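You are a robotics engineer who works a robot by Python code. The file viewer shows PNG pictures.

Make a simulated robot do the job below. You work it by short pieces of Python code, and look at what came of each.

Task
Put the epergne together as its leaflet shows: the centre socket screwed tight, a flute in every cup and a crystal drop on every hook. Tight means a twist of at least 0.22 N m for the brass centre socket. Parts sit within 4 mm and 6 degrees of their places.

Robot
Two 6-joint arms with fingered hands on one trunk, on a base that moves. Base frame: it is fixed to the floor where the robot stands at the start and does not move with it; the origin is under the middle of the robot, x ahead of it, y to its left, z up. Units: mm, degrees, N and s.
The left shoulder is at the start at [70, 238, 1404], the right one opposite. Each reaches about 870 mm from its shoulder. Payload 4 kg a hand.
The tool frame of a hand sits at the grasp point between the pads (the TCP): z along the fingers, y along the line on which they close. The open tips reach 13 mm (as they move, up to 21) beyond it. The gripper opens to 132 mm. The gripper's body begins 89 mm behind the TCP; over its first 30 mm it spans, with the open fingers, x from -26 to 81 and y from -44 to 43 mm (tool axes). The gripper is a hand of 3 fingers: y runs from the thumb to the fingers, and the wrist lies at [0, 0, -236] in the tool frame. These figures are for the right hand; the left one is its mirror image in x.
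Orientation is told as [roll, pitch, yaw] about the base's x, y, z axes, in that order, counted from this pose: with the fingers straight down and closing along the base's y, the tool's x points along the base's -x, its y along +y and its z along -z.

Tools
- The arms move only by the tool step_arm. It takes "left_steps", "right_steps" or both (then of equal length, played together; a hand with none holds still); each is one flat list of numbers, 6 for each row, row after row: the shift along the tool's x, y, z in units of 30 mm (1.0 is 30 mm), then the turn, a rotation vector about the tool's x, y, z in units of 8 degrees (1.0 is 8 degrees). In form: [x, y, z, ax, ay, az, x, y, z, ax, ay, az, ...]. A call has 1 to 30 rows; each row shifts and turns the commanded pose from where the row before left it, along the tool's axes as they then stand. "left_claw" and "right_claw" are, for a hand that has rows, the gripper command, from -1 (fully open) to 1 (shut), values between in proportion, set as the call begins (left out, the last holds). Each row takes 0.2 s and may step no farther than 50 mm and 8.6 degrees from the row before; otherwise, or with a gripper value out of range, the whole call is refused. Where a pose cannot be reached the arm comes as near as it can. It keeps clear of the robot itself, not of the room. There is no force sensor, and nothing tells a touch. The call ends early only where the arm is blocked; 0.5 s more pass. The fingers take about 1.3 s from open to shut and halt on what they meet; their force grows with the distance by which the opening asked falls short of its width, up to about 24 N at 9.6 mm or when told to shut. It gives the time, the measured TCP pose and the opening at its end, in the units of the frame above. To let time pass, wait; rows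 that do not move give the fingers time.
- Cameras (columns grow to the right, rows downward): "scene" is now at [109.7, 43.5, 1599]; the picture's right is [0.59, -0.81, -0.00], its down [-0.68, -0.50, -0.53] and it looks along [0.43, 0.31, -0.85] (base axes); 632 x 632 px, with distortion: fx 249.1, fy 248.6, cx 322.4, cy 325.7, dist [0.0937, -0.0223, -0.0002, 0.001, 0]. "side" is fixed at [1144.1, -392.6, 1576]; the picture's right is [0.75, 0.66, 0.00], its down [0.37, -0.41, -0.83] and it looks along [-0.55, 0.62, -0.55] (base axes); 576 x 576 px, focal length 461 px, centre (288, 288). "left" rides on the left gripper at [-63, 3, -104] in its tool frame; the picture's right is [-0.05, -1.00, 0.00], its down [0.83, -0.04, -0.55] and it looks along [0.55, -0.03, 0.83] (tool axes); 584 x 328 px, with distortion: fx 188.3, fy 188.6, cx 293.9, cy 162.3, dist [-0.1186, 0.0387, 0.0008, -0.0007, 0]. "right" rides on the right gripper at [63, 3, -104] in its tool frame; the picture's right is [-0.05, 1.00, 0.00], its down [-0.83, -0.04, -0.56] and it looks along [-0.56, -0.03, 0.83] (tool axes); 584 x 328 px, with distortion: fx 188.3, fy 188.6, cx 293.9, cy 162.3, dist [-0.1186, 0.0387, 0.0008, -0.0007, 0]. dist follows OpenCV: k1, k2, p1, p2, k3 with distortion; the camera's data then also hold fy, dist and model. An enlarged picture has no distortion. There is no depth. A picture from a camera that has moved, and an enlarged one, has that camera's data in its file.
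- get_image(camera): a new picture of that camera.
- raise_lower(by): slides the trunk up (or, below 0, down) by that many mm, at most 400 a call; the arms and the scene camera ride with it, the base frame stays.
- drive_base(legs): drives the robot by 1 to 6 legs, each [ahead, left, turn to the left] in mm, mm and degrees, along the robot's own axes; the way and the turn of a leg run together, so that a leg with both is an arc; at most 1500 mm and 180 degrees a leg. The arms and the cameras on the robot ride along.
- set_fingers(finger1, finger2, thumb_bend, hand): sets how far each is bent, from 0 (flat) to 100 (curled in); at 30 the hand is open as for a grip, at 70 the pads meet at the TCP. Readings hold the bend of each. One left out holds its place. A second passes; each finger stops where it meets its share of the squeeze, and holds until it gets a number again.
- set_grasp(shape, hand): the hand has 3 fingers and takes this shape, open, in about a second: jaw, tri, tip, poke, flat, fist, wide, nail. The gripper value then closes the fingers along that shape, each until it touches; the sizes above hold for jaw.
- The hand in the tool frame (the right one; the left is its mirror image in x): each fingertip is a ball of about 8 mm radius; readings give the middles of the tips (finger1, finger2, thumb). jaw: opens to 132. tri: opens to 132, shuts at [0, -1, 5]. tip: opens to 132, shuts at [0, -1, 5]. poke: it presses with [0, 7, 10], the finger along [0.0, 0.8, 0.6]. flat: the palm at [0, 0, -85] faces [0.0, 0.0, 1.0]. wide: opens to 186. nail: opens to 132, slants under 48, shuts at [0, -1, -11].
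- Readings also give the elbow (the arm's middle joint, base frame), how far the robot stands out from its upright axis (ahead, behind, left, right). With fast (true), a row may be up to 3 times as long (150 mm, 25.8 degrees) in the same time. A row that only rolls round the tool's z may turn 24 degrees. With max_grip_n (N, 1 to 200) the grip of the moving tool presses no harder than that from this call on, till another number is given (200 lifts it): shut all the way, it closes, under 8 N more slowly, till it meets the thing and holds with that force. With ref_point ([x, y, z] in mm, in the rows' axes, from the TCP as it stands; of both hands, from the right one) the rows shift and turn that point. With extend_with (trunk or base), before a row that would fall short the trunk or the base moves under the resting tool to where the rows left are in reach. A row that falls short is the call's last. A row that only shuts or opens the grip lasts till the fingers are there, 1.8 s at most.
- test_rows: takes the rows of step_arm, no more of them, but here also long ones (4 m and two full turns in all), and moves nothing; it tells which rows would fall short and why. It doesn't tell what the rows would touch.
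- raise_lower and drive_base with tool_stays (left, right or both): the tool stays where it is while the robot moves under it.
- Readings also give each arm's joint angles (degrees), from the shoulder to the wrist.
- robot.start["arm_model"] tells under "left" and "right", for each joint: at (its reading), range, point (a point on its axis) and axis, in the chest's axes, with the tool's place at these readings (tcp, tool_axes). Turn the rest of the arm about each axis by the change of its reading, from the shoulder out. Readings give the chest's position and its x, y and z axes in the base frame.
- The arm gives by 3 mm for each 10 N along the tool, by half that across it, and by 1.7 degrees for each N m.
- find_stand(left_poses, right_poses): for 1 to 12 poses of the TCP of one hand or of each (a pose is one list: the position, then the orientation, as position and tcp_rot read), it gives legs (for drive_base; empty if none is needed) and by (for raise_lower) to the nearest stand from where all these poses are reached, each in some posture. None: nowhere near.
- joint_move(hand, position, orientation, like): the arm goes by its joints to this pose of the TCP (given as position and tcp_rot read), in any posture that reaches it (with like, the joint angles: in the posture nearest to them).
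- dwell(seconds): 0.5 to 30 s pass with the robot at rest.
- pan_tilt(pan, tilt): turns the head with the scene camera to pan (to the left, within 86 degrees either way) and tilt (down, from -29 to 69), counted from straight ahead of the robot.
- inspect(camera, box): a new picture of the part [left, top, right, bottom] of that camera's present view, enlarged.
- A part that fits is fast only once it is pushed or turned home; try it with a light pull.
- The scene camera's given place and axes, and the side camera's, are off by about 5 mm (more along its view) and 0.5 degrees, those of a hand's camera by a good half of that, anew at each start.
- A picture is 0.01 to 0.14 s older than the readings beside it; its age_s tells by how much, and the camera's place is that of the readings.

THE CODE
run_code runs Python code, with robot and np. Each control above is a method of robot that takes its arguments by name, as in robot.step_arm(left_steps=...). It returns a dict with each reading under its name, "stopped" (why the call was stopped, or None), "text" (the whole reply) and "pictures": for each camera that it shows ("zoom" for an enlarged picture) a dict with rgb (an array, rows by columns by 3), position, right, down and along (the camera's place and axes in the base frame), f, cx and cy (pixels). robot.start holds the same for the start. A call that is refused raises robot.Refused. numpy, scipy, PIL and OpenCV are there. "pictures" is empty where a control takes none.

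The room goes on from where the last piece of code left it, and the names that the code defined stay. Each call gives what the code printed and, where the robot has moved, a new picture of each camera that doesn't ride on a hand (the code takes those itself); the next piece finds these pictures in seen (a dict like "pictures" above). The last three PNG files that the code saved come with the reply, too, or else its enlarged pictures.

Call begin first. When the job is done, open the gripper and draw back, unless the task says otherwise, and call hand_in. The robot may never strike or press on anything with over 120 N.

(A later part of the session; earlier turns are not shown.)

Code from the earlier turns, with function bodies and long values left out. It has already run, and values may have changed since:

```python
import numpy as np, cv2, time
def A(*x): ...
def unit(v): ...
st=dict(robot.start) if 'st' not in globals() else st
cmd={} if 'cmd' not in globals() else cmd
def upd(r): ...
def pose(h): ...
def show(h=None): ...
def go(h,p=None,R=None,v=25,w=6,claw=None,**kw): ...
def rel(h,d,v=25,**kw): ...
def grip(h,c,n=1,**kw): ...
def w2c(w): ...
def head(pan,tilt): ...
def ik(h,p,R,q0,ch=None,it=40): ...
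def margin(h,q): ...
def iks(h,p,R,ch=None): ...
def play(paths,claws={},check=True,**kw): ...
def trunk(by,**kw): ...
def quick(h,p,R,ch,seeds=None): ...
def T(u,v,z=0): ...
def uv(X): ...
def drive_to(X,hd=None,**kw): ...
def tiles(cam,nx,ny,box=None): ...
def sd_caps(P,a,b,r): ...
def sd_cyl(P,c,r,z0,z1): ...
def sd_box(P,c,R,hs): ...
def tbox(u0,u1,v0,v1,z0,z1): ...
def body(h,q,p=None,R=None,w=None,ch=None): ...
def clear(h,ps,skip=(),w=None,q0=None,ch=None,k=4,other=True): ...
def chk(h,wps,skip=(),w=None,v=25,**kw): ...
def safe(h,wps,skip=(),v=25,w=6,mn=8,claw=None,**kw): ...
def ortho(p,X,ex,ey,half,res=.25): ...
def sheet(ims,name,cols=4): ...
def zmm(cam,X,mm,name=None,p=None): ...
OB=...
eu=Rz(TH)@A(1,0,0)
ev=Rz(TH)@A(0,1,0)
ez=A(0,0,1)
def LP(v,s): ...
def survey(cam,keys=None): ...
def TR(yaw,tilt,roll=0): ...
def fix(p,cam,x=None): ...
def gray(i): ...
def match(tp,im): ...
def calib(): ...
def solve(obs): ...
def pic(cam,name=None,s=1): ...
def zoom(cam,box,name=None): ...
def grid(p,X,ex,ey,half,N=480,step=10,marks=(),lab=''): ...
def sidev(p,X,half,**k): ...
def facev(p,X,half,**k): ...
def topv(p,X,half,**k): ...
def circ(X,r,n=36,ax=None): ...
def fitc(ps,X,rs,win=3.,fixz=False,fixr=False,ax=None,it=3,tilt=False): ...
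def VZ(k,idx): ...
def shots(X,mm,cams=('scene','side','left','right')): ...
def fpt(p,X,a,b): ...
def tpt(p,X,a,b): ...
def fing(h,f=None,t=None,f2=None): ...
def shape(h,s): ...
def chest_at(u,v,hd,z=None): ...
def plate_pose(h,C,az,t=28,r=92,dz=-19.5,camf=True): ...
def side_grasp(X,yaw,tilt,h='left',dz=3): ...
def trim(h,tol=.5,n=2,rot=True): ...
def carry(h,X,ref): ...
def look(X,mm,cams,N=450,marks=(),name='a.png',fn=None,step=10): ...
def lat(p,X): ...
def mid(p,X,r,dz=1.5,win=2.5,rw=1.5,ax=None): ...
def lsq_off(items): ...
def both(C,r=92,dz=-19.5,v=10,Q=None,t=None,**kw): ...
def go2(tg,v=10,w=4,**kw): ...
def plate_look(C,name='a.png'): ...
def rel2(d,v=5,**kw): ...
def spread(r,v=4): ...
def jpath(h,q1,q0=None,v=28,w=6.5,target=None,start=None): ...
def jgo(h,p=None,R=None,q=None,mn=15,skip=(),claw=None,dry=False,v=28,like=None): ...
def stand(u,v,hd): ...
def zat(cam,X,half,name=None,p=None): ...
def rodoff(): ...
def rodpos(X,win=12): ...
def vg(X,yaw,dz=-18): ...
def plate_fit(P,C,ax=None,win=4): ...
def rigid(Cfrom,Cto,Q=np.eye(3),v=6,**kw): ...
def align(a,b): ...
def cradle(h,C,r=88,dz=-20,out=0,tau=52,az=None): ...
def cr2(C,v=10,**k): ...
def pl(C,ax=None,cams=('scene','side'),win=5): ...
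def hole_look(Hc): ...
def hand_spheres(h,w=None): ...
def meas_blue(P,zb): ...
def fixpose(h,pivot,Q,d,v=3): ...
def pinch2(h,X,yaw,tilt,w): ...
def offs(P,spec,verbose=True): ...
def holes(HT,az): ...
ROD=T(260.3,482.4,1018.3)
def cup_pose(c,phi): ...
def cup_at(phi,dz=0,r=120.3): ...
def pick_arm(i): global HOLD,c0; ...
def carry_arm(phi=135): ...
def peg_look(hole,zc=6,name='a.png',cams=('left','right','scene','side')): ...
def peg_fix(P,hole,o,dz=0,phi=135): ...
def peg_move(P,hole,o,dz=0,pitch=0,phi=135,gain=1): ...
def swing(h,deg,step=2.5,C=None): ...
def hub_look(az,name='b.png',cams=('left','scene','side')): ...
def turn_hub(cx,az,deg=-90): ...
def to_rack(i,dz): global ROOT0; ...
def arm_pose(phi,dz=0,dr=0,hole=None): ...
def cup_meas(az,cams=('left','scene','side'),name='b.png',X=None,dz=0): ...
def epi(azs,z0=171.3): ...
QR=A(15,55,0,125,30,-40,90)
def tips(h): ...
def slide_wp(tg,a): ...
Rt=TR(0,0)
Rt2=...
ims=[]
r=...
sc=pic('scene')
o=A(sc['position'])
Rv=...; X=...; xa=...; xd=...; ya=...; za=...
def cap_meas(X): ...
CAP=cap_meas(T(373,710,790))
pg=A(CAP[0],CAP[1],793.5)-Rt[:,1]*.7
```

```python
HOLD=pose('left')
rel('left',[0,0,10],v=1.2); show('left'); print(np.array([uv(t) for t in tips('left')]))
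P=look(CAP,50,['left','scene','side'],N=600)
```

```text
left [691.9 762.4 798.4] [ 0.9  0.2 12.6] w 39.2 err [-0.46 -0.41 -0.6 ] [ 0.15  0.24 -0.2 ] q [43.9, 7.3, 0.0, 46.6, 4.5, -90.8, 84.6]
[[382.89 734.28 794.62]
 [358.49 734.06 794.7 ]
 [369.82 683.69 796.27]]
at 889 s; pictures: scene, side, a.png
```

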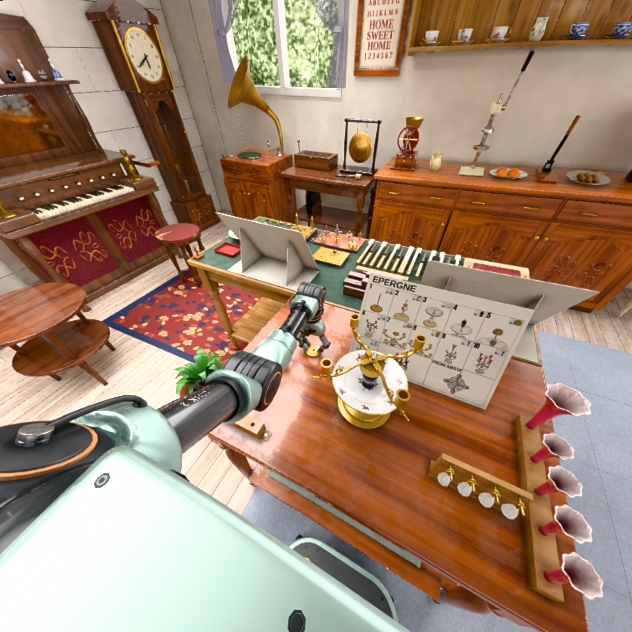

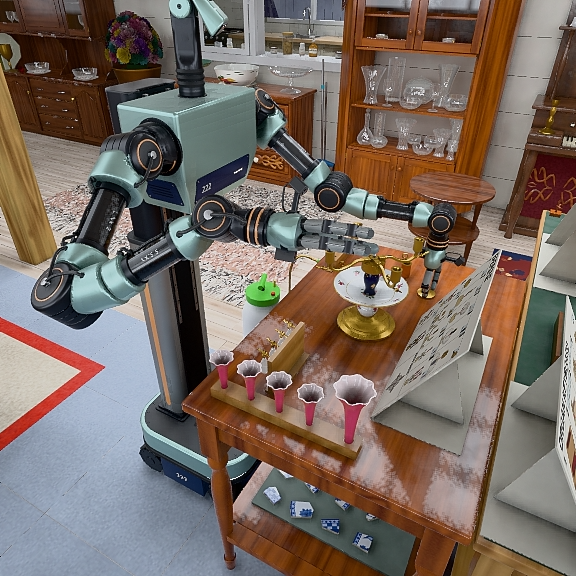

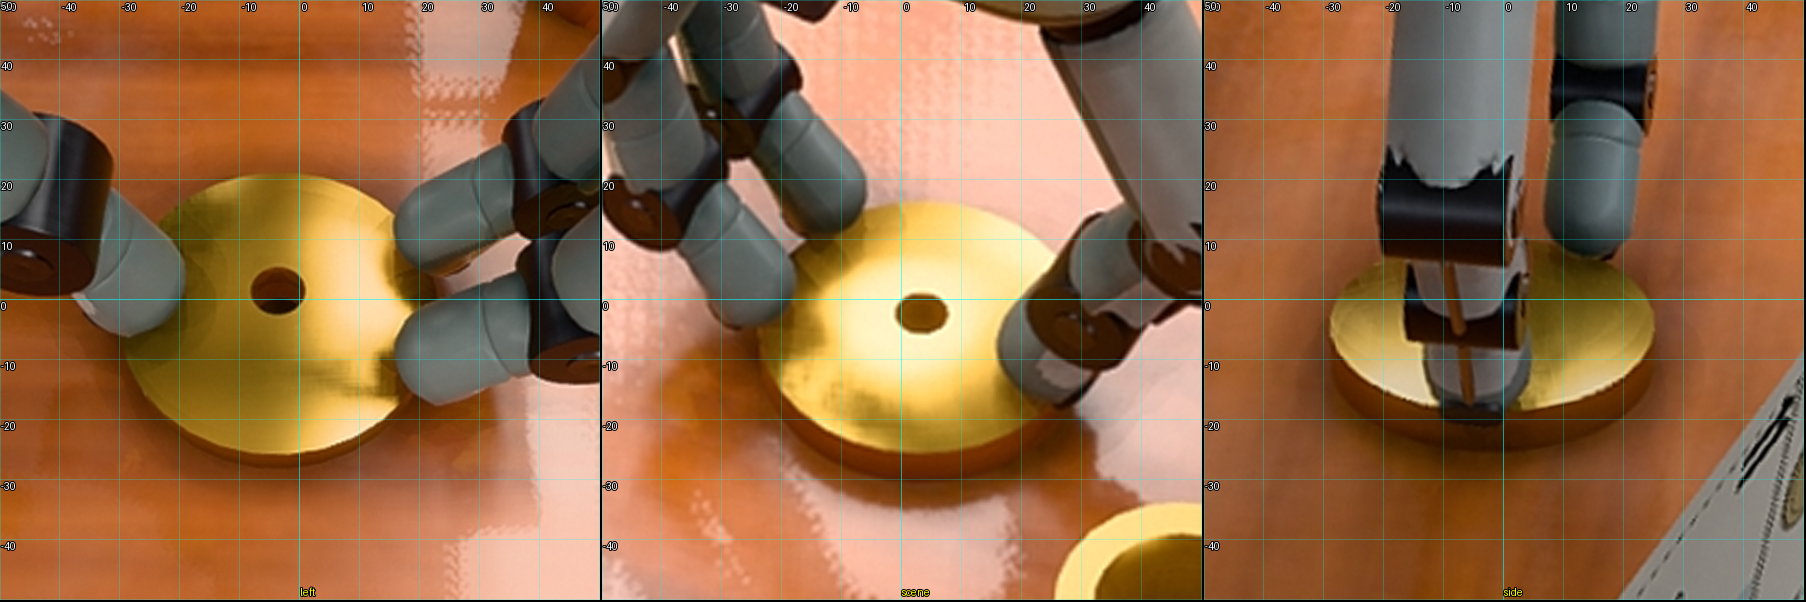

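```python
rel('left',[0,0,25],v=8); grip('left',w2c(66),n=1)
sd=pic('side'); o=A(sd['position']); print(uv(o)); show('right')
X=cmd['right'][0].copy(); R=cmd['right'][1]
for X in (X,T(330,-20,1280),T(280,-80,1300)):
    xd=unit(o-X); z=R[:,2]-xd*(R[:,2]@xd); z=unit(z)
    for s in (1,-1):
        xa=s*xd; Rv=np.array([xa,np.cross(z,xa),z]).T
        q,e=ik('right',X,Rv,A(st['right_joint angles']),it=100); print(uv(X),round(np.linalg.norm(o-X)),s,z,q.round(),round(e,1))
```

```text
[ 555.75 -517.34 1579.27]
right [ 834.8  131.3 1253.2] [ 87.9  58.1 -68.5] w 110.2 err [ 1.1 -1.2 -1.3] [-0.09 -0.04  0.2 ] q [14.7, 56.9, 0.0, 125.0, 30.4, -39.0, 91.7]
[ 369.34   65.29 1254.5 ] 693 1 [ 0.88  0.47 -0.07] [ 16.  61.   0. 122.  45. -36. 172.] 15.9
[ 369.34   65.29 1254.5 ] 693 -1 [ 0.88  0.47 -0.07] [ 16.  61.   0. 122.  45. -36.  -3.] 0.0
[ 330.  -20. 1280.] 623 1 [ 0.83  0.55 -0.12] [ 14.  79.   0. 111.  88. -25. 148.] 59.0
[ 330.  -20. 1280.] 623 -1 [ 0.83  0.55 -0.12] [  8.  94.   0. 116. -90.  14. 157.] 89.4
[ 280.  -80. 1300.] 588 1 [ 0.76  0.62 -0.18] [ 16.  96.   0. 110. 101. -25. 154.] 129.2
[ 280.  -80. 1300.] 588 -1 [ 0.76  0.62 -0.18] [ 29.  74.   0. 110.  81. -44. -24.] 118.2
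at 892 s; pictures: scene, side
```

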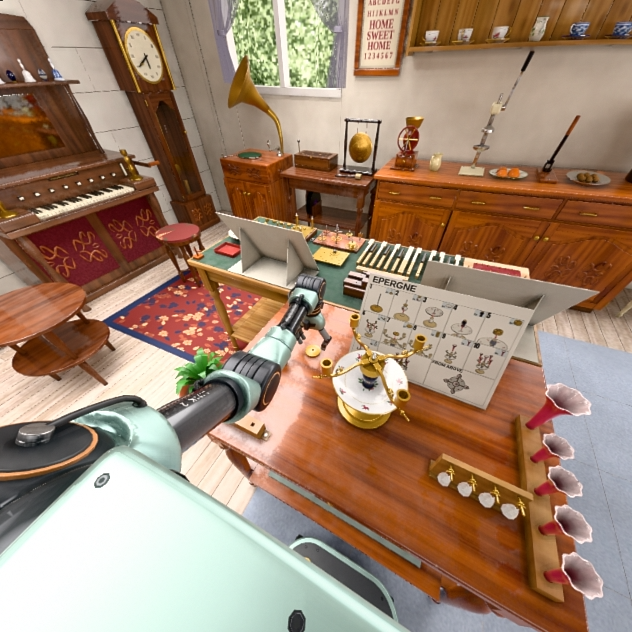

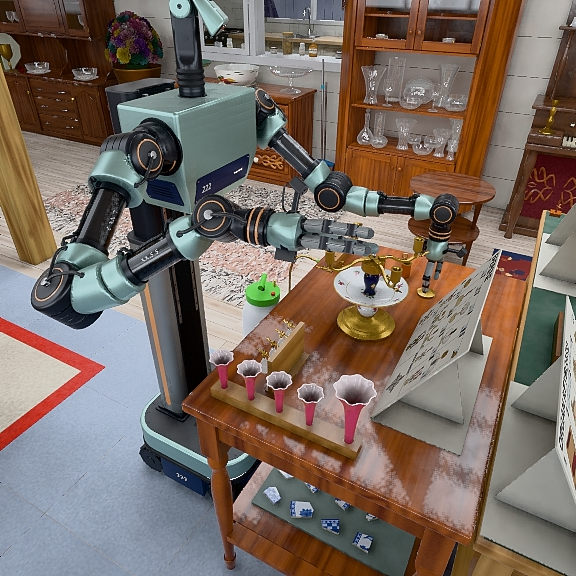

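```python
X=cmd['right'][0].copy(); R=cmd['right'][1]; xd=unit(o-X); z=unit(R[:,2]-xd*(R[:,2]@xd)); Rv=np.array([-xd,np.cross(z,-xd),z]).T
safe('right',[(X,Rv)],w=8); ims=[]
for s,ws in (('jaw',(52,20)),('nail',(56,51,46,20))):
    shape('right',s)
    for w in ws:
        grip('right',w2c(w),n=2); p,R=pose('right'); tp=A(st['right_fingertips']); print(s,w,st['right_width'],tp.tolist())
        X=p+R@A(0,0,-10); zz=zmm('side',X,50); ims.append(grid(zz,X,-R[:,1],R[:,2],55,N=660,step=5,lab=f'{s} {w}',marks=[circ(p+R@t,8,ax=R[:,0]) for t in tp[[0,2]]])[130:560])
sheet(ims,'a.png',3)
```

```text
jaw 52 51.4 [[12.0, 33.3, 4.7], [-11.9, 34.1, 5.2], [-0.2, -34.5, 4.2]]
jaw 20 20.2 [[12.0, 17.9, 5.2], [-11.9, 16.6, 4.5], [0.3, -17.8, 4.2]]
nail 56 56.1 [[12.2, 36.2, -5.2], [-11.6, 36.4, -5.9], [-0.2, -37.6, -5.7]]
nail 51 51.8 [[12.0, 32.5, -8.0], [-13.0, 32.4, -8.1], [0.4, -33.3, -8.2]]
nail 46 44.2 [[12.1, 31.2, -10.8], [-12.4, 30.6, -10.9], [0.3, -31.9, -11.4]]
nail 20 19.5 [[11.8, 18.3, -10.5], [-12.8, 18.2, -10.5], [0.4, -18.6, -12.2]]
at 907 s; pictures: scene, side, a.png
```

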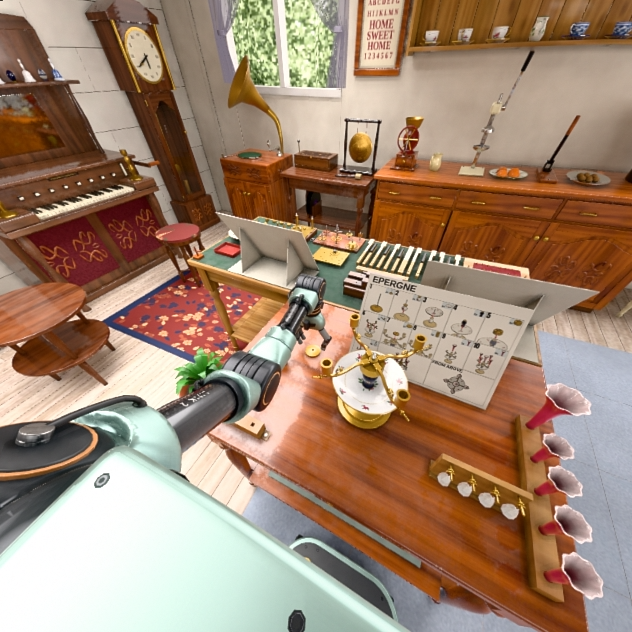

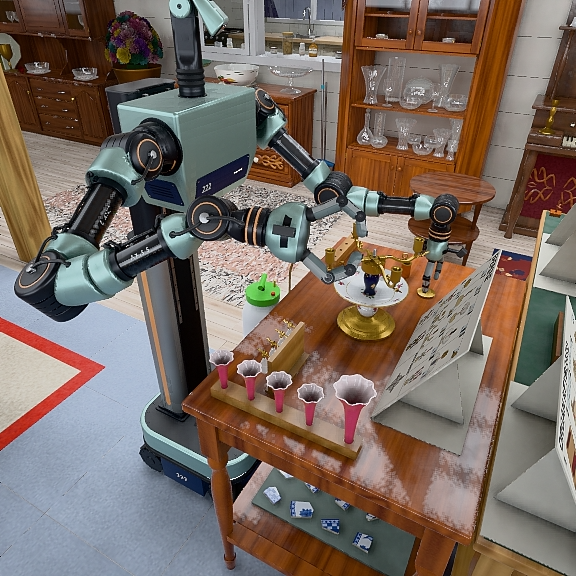

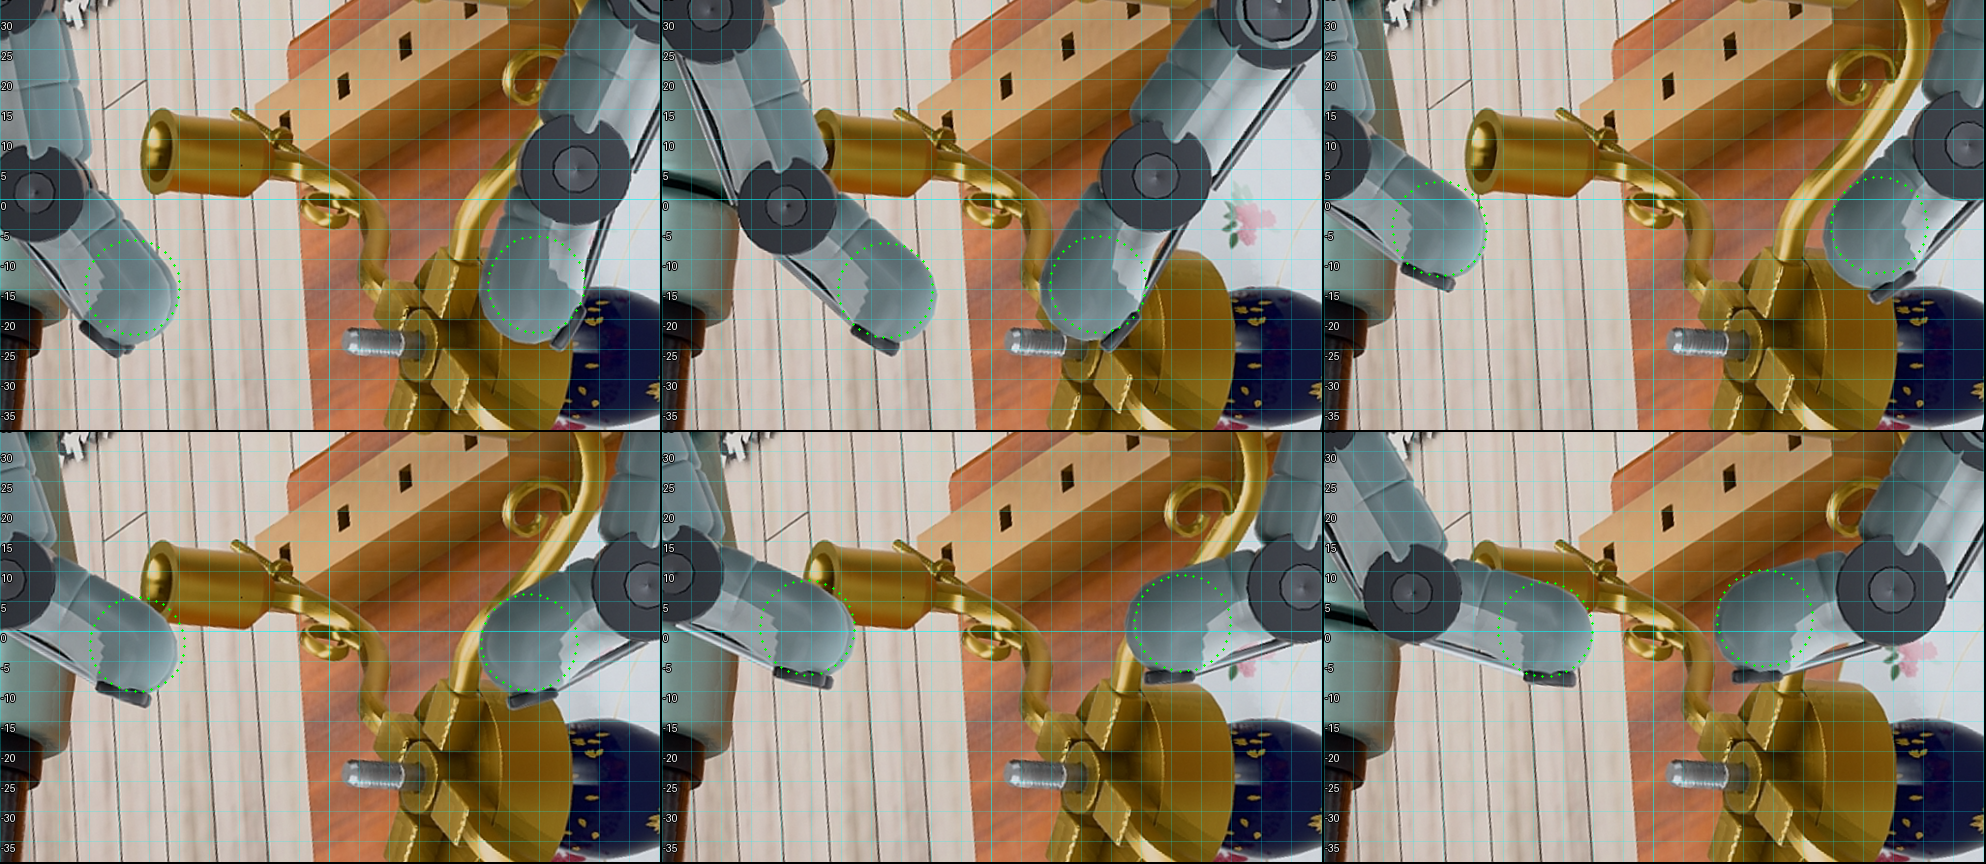

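```python
shape('right','jaw'); jgo('right',q=QR)
shape('left','nail'); grip('left',w2c(58),n=2,max_grip_n=200); print(st['left_width'],st['left_fingertips'])
CAP=cap_meas(T(369,708.5,790))
pg=A(CAP[0],CAP[1],785)-Rt[:,1]*.3
go('left',pg+ez*10,Rt2,v=8); trim('left',n=1); print(np.array([uv(t) for t in tips('left')]))
go('left',pg-ez*.5,v=2); show('left'); print(np.array([uv(t) for t in tips('left')]))
P=look(CAP,50,['left','scene','side'],N=600)
```

```text
58.0 [[-11.9, 35.6, -4.5], [11.1, 37.8, -5.0], [0.0, -38.1, -4.3]]
cap [367.65 710.94 790.  ] (array([27.17]), np.float64(0.79)) (array([4.56]), np.float64(1.0))
[[381.43 748.82 797.58]
 [358.23 749.45 798.47]
 [369.2  673.13 798.26]]
left [688.2 761.5 784.8] [ 0.3  0.1 12.8] w 57.6 err [-0.87  0.07  0.3 ] [-0.41  0.01  0.  ] q [43.8, 7.3, 0.0, 44.3, 5.0, -88.2, 84.3]
[[378.92 748.08 789.17]
 [355.72 748.67 790.02]
 [366.82 672.37 790.1 ]]
at 918 s; pictures: scene, side, a.png
```

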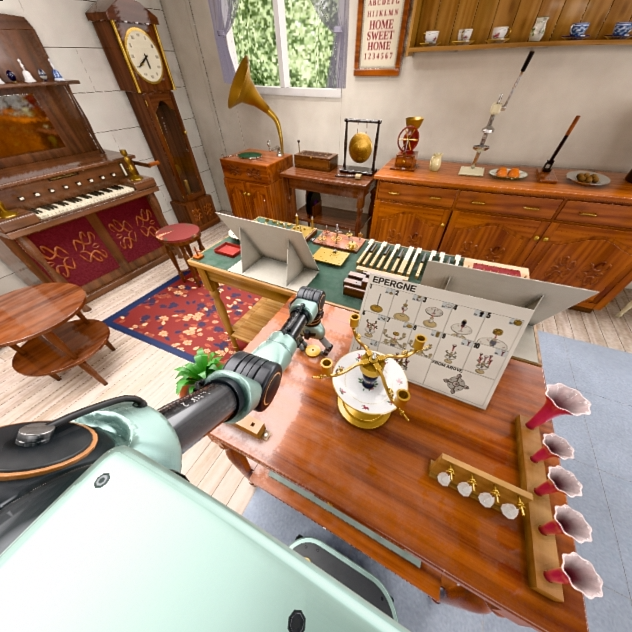

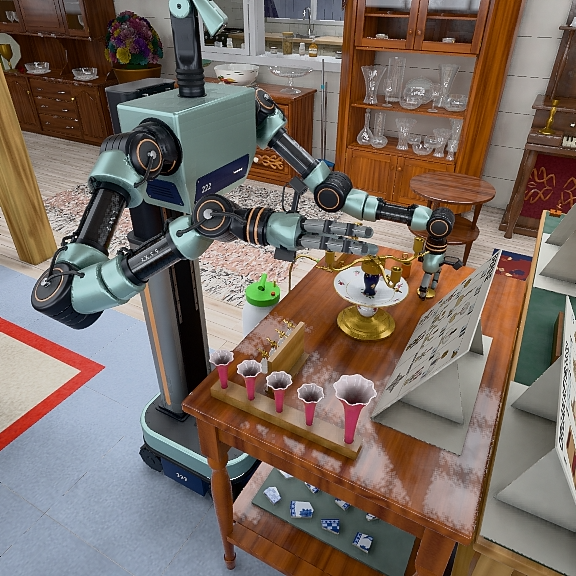

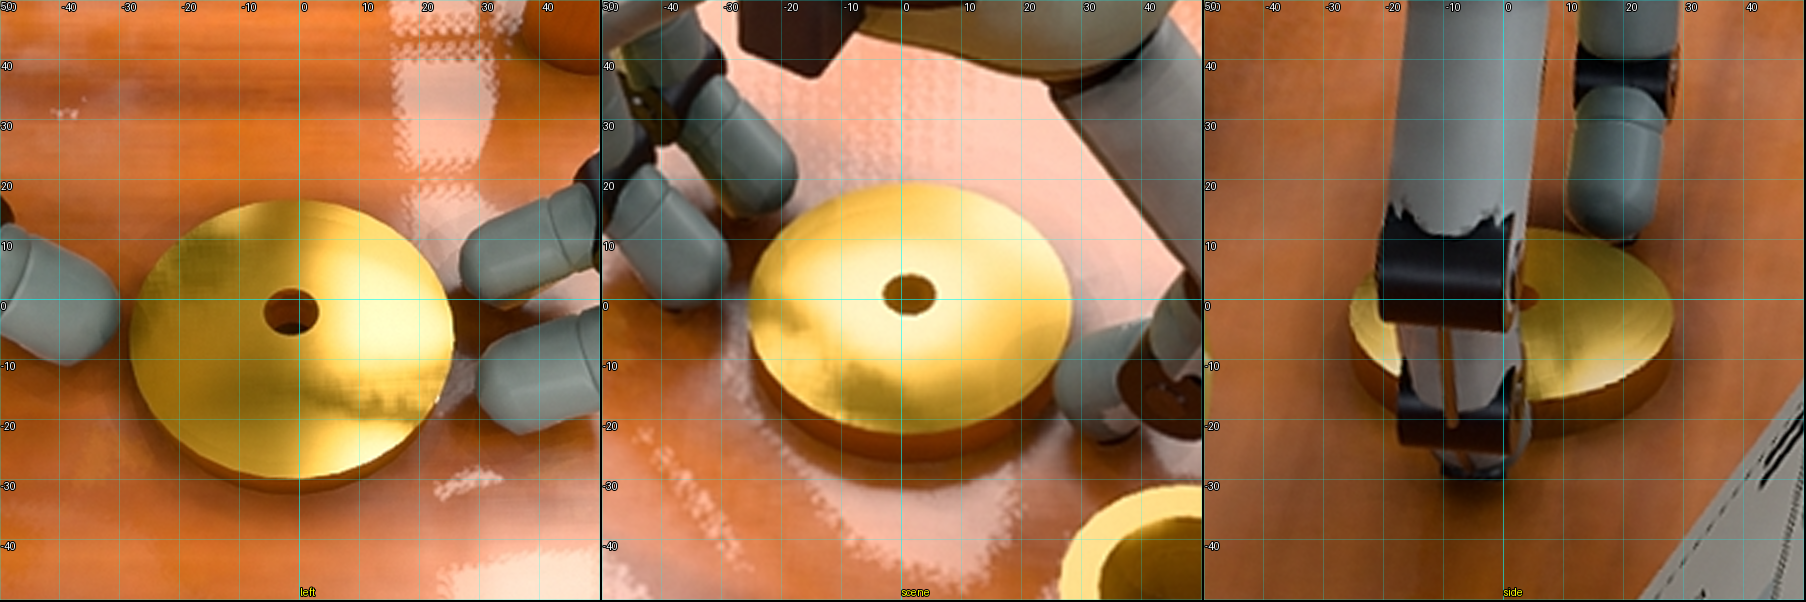

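```python
p,R=cmd['left']
play({'left':[(p-ez*z,R) for z in (2.5,4.5,6,7,7.5,7.5,7.5)]},{'left':1}); show('left'); print(st['left_fingertips']); print(np.array([uv(t) for t in tips('left')]))
P=look(CAP,50,['left','scene','side'],N=600,name='b.png')
HOLD=pose('left')
rel('left',[0,0,11],v=1.5); show('left'); print(st['left_fingertips']); print(np.array([uv(t) for t in tips('left')]))
P=look(CAP,50,['left','scene','side'],N=600)
```

```text
left [690.3 761.7 779.8] [ 0.7  0.1 12.7] w 46.9 err [1.23 0.27 2.8 ] [-0.02  0.1  -0.1 ] q [44.2, 7.1, 0.0, 42.5, 4.5, -86.8, 84.4]
[[-11.5, 29.8, -11.5], [12.0, 29.6, -12.0], [0.3, -31.9, -10.1]]
[[380.48 740.27 791.64]
 [356.98 740.1  792.18]
 [368.57 678.61 789.51]]
left [690.5 762.3 784.6] [ 0.5  0.2 12.8] w 46.4 err [ 1.43  0.87 -3.4 ] [-0.24  0.15  0.  ] q [43.6, 7.3, 0.0, 44.9, 4.8, -88.6, 84.5]
[[-11.5, 29.8, -11.5], [12.0, 29.9, -10.9], [-0.3, -32.2, -11.2]]
[[380.78 740.87 796.32]
 [357.27 740.97 795.8 ]
 [369.57 678.87 795.52]]
at 921 s; pictures: scene, side, b.png, a.png
```

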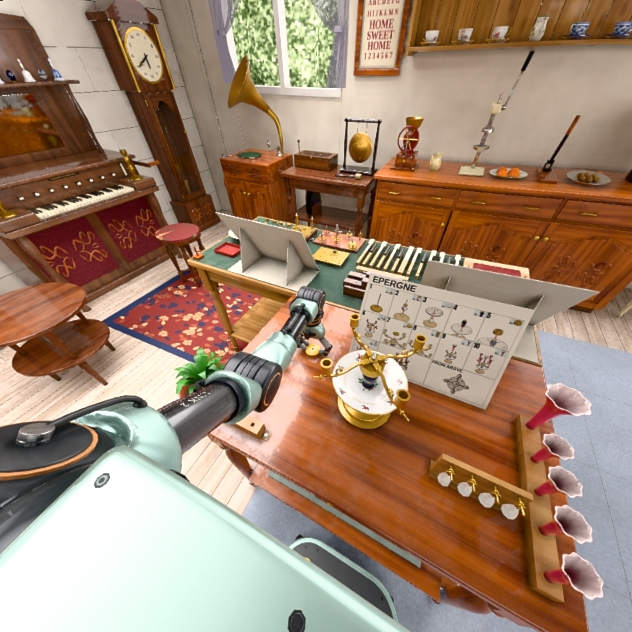

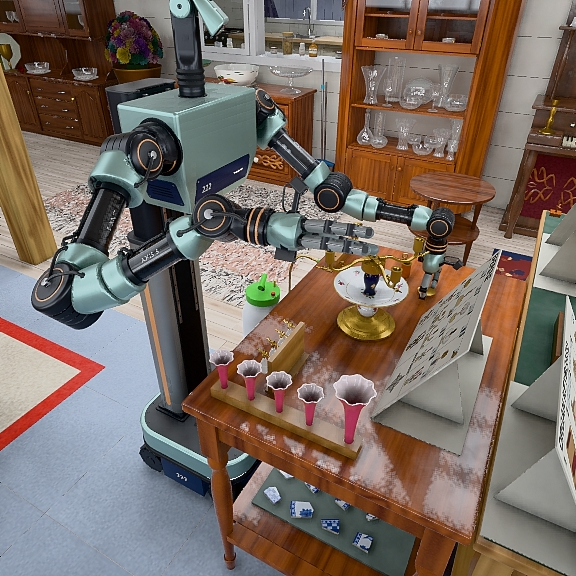

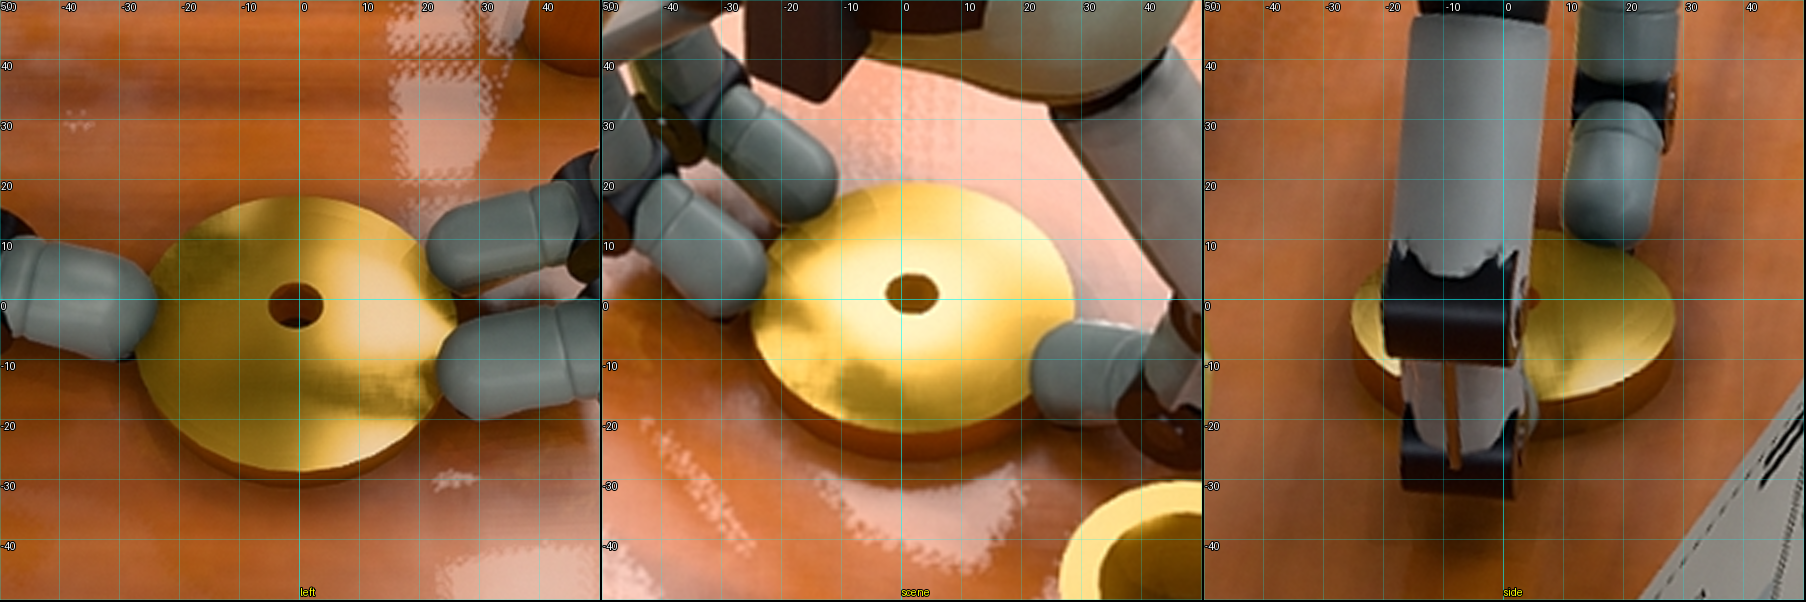

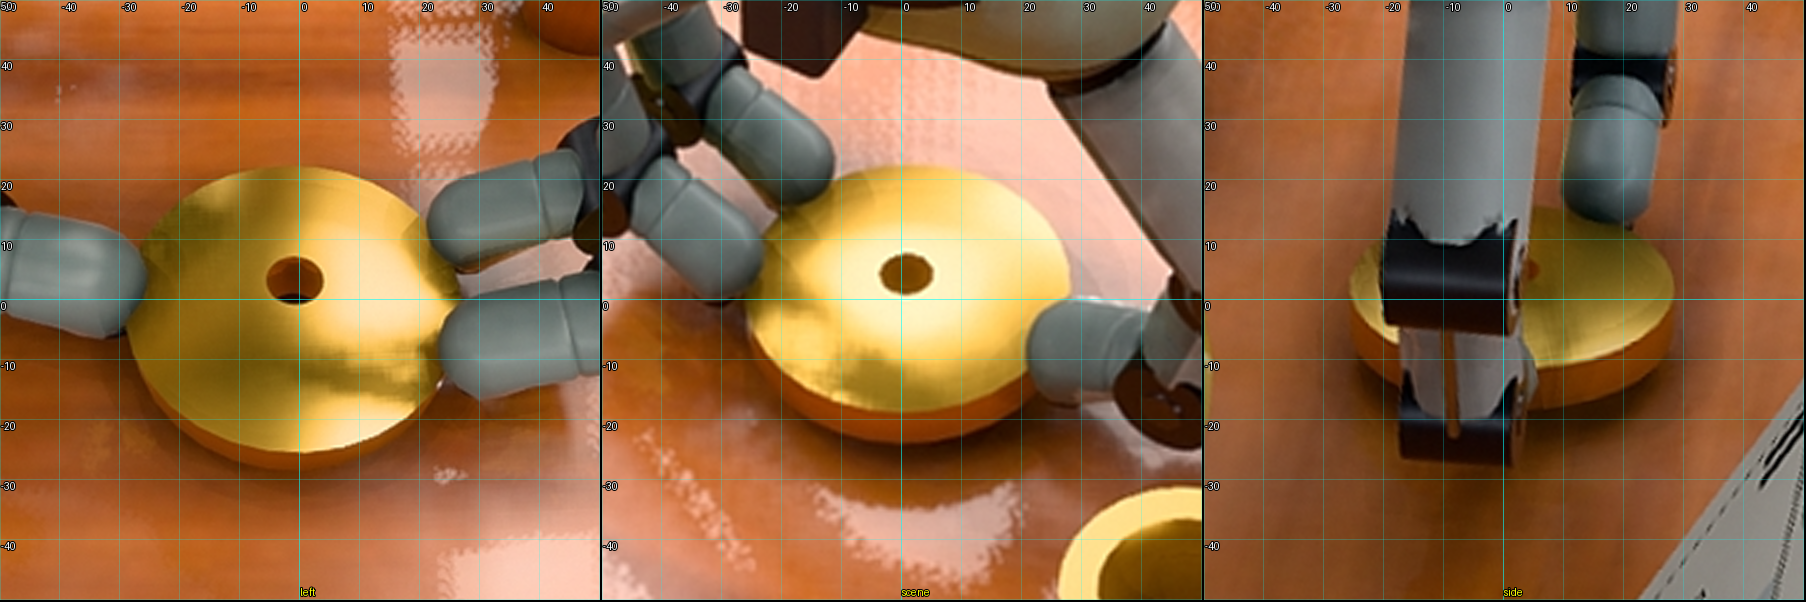

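```python
OB.pop('cap',None)
def cap_in_hand(X0=None):
    p,R=pose('left'); X=p+R@(A(0,-.5,-8.5) if X0 is None else X0); z=zmm('left',X,40); ax=-R[:,2]
    f=fitc([z],X+R[:,2]*2.4,[27],3,it=4,fixr=True,ax=ax); f2=fitc([z],f[0]+ax*2.4,[4.5],2,it=4,fixr=True,ax=ax)
    print('rim',R.T@(f[0]-p),f[2],'hole',R.T@(f2[0]-p),f2[2],'w',st['left_width']); return z,R.T@(f2[0]-p)
z0,h0=cap_in_hand()
upd(robot.dwell(seconds=6)); z1,h1=cap_in_hand()
p,R=cmd['left']; play({'left':[(p+d,R) for d in (ez*6,ez*12,ez*6+eu*6,ez*12,ez*4-eu*6,ez*12+ev*6,ez*4,ez*8)]}); z2,h2=cap_in_hand()
sheet([z0['rgb'],z2['rgb']],'a.png',2); show('left')
```

```text
rim [ 1.26 -1.13 -8.61] 0.56 hole [  0.72  -0.94 -12.85] 1.0 w 46.4
rim [ 1.35 -1.51 -8.84] 0.57 hole [  0.84  -0.97 -12.69] 1.0 w 46.4
rim [ 1.01  0.07 -7.59] 0.61 hole [  0.78   0.74 -10.97] 1.0 w 46.4
left [689.2 761.5 794.2] [ 0.5  0.1 12.8] w 46.4 err [ 0.13  0.07 -1.8 ] [-0.22  0.05  0.  ] q [43.1, 7.4, 0.0, 47.3, 5.0, -90.6, 84.6]
at 929 s; pictures: scene, side, a.png
```

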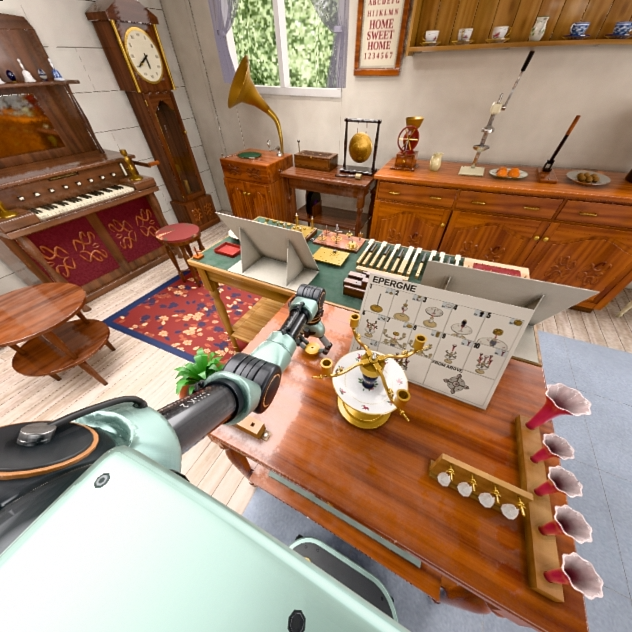

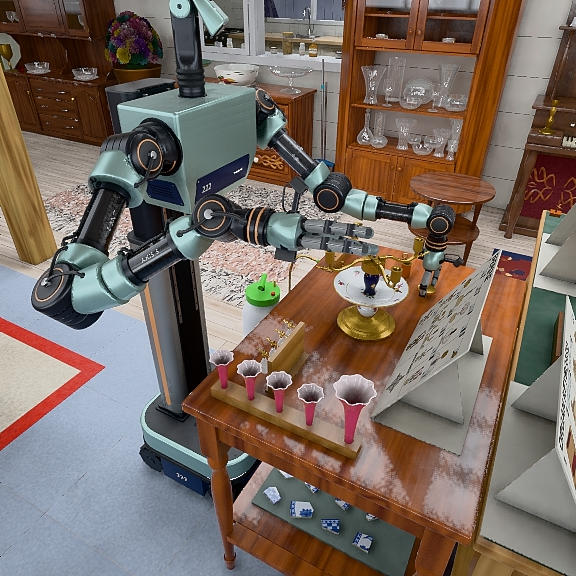

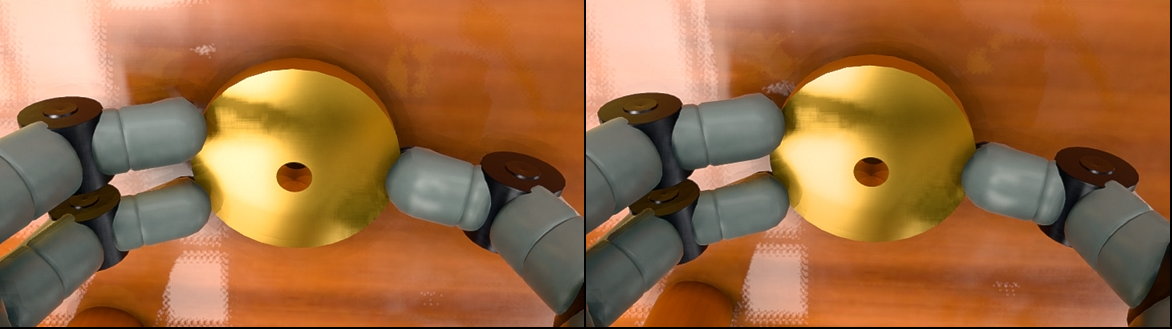

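```python
p,R=cmd['left']; p=p-ez*4
for k in range(2):
    play({'left':[(p+d,R) for d in (ez*6,ez*12,ez*6+eu*6,ez*12,ez*4-eu*6,ez*12+ev*6,ez*4,ez*12,ez*4,ez*8)]}); z3,h3=cap_in_hand(); print(st['left_fingertips'])
sheet([z2['rgb'],z3['rgb']],'a.png',2); show('left')
Xd=pose('left')[0]+pose('left')[1]@h3
P=look(Xd,50,['scene','side'],N=600,name='b.png',marks=[circ(Xd-ez*2.4,27),circ(Xd-ez*9.5,27)])
```

```text
rim [-1.33  0.85 -9.51] 0.64 hole [ -1.56   1.49 -13.02] 1.0 w 46.4
[[-11.5, 29.8, -11.5], [12.6, 30.1, -9.7], [-0.3, -32.2, -11.2]]
rim [-0.68  0.7  -8.55] 0.56 hole [ -1.04   1.17 -11.69] 1.0 w 46.1
[[-12.1, 30.2, -9.5], [11.9, 29.9, -10.7], [-0.3, -32.2, -11.2]]
left [690.  761.5 799.1] [ 0.5  0.1 12.8] w 46.1 err [ 0.93  0.07 -0.9 ] [-0.22  0.05  0.  ] q [43.2, 7.5, 0.0, 48.1, 5.0, -91.4, 84.6]
at 934 s; pictures: scene, side, a.png, b.png
```

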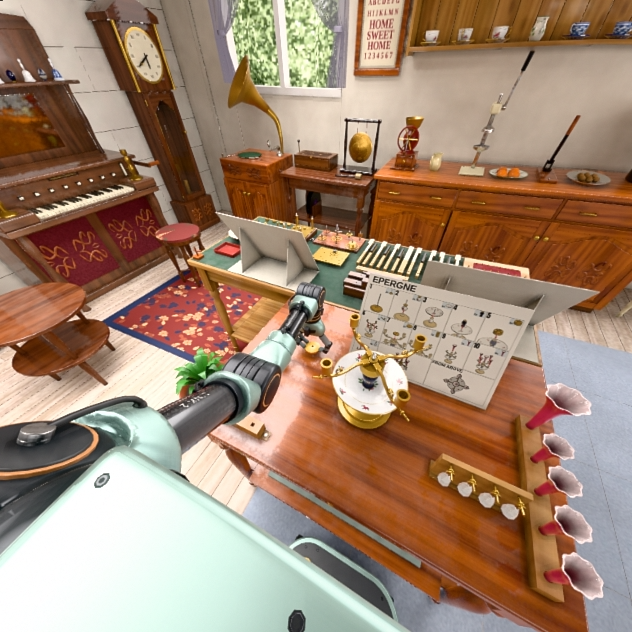

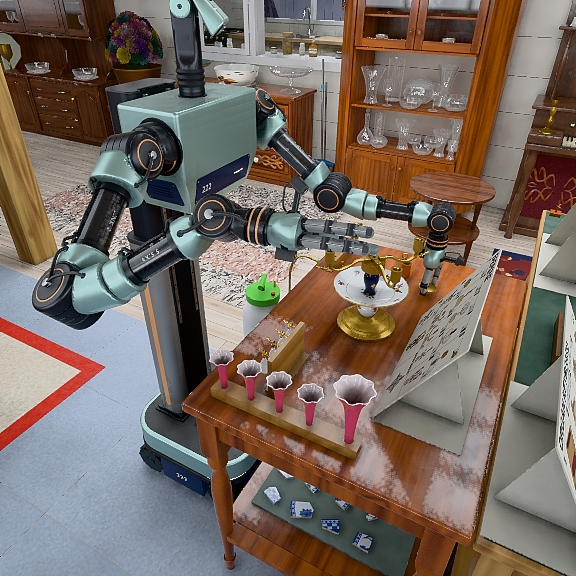

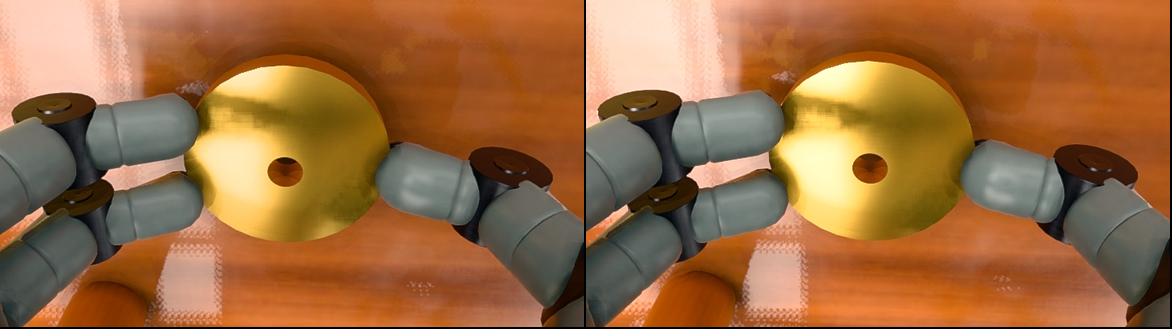

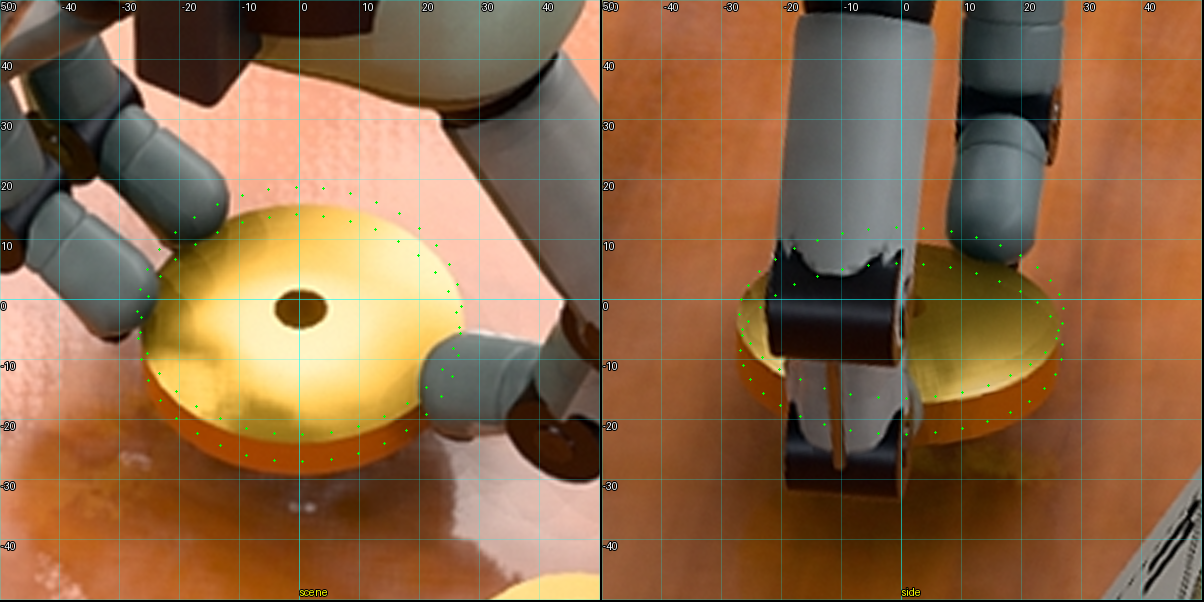

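```python
safe('left',[(T(368,712,850),None),(T(300,790,860),None)],v=12,mn=10)
trunk(1490-st['chest position'][2]); z4,h4=cap_in_hand(); show('left')
stand(-272,255,0); z5,h5=cap_in_hand(); show(); head(10,55)
sheet([z4['rgb'],z5['rgb']],'a.png',2)
```

```text
rim [-2.32  0.97 -9.38] 0.58 hole [ -2.6    1.05 -12.05] 0.88 w 46.0
left [ 605.8  824.3 1076.6] [ 0.4  0.2 12.8] w 46.0 err [0. 0. 0.] [0. 0. 0.] q [30.8, 20.6, 0.0, 75.5, 18.0, -107.1, 84.2]
None [166.9, 175.8, 12.9]
stand [-271.29  255.25] 0.09999999999999964
rim [-1.33  1.07 -9.34] 0.53 hole [ -1.61   1.96 -12.64] 0.99 w 46.0
left [ 623.6  680.  1077.9] [ 0.6  0.2 12.7] w 46.0 err [0. 0. 0.] [0. 0. 0.] q [30.7, 20.7, 0.0, 75.8, 18.1, -107.3, 84.3]
right [ 851.2  -11.1 1474. ] [ 87.9  58.2 -69. ] w 131.4 err [0. 0. 0.] [0. 0. 0.] q [14.5, 56.7, 0.0, 125.2, 29.8, -39.3, 92.0]
at 944 s; pictures: scene, side, a.png
```

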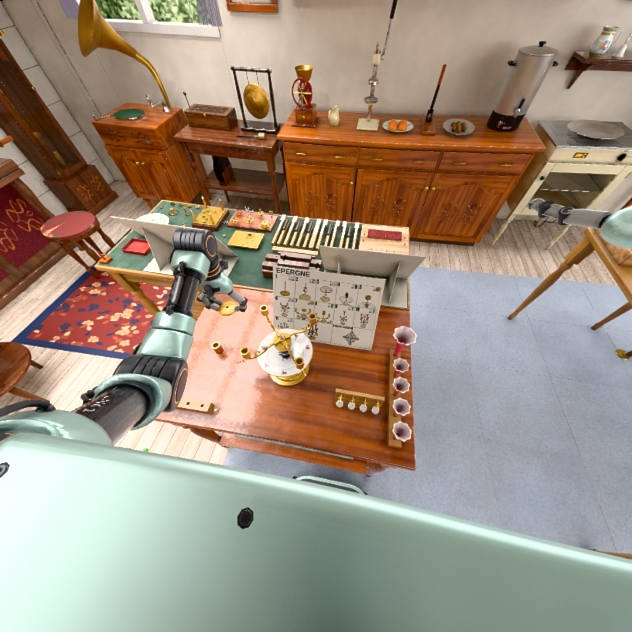

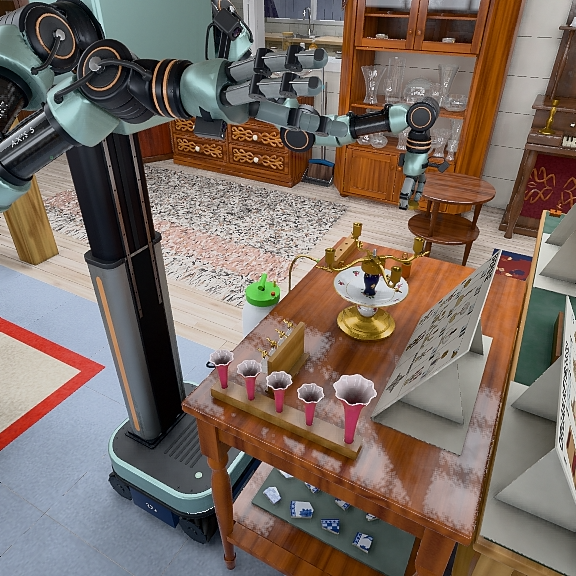

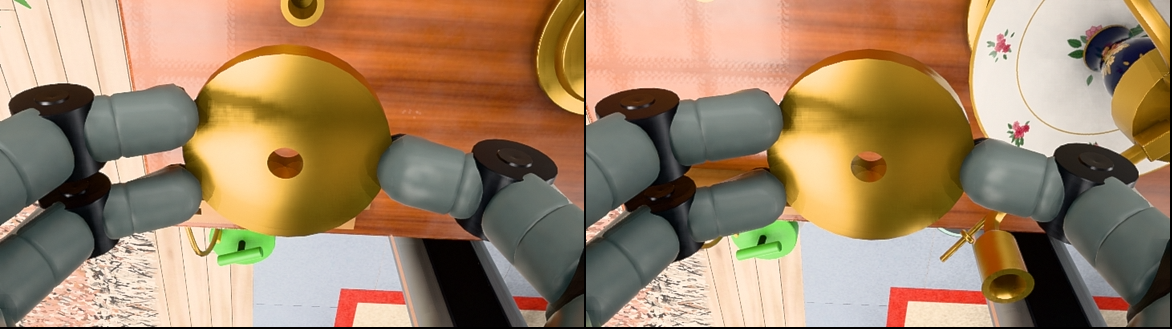

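```python
pv,Rv=T(150,265,990),TR(65,88,180)
jgo('right',pv+ez*60-ev*30,Rv,like=[-11,-6,0,73,97,-60,-31],claw=w2c(110)); safe('right',[(pv,Rv)],mn=20); show('right')
Rc=cmd['left'][1]; hc=A(-1,1,-12)
pc=A(ROD[0],ROD[1],1024+9.5)-Rc@hc; print(uv(pc))
safe('left',[(T(262,600,1060),Rc),(pc+ez*15,Rc),(pc,Rc)],v=12,mn=5,skip=('rod',)); trim('left',n=1); show('left')
def rod_look(zc,mm=36,cams=('left','right','scene','side'),name='a.png',N=480,step=5):
    X=A(ROD[0],ROD[1],zc); P={c:zmm(c,X,mm*1.1) for c in cams}; P={c:p for c,p in P.items() if p}
    sheet([facev(p,X,mm,N=N,step=step,lab=c) for c,p in P.items()],name,4); return P
P=rod_look(1020)
```

```text
right [571.7 278.6 990.2] [  4.9  88.  -97.4] w 107.7 err [-3.86 -0.05  0.2 ] [-0.03 -0.17 -0.1 ] q [-9.1, -4.0, 0.0, 71.7, 96.7, -65.6, -29.6]
[ 259.26  481.53 1021.49]
left [ 635.8  513.3 1021.9] [ 0.4  0.2 12.8] w 46.0 err [ 1.67 -0.7   0.41] [-0.2  -0.04  0.1 ] q [22.3, -2.6, 0.0, 83.1, -2.9, -105.3, 89.8]
at 957 s; pictures: scene, side, a.png
```

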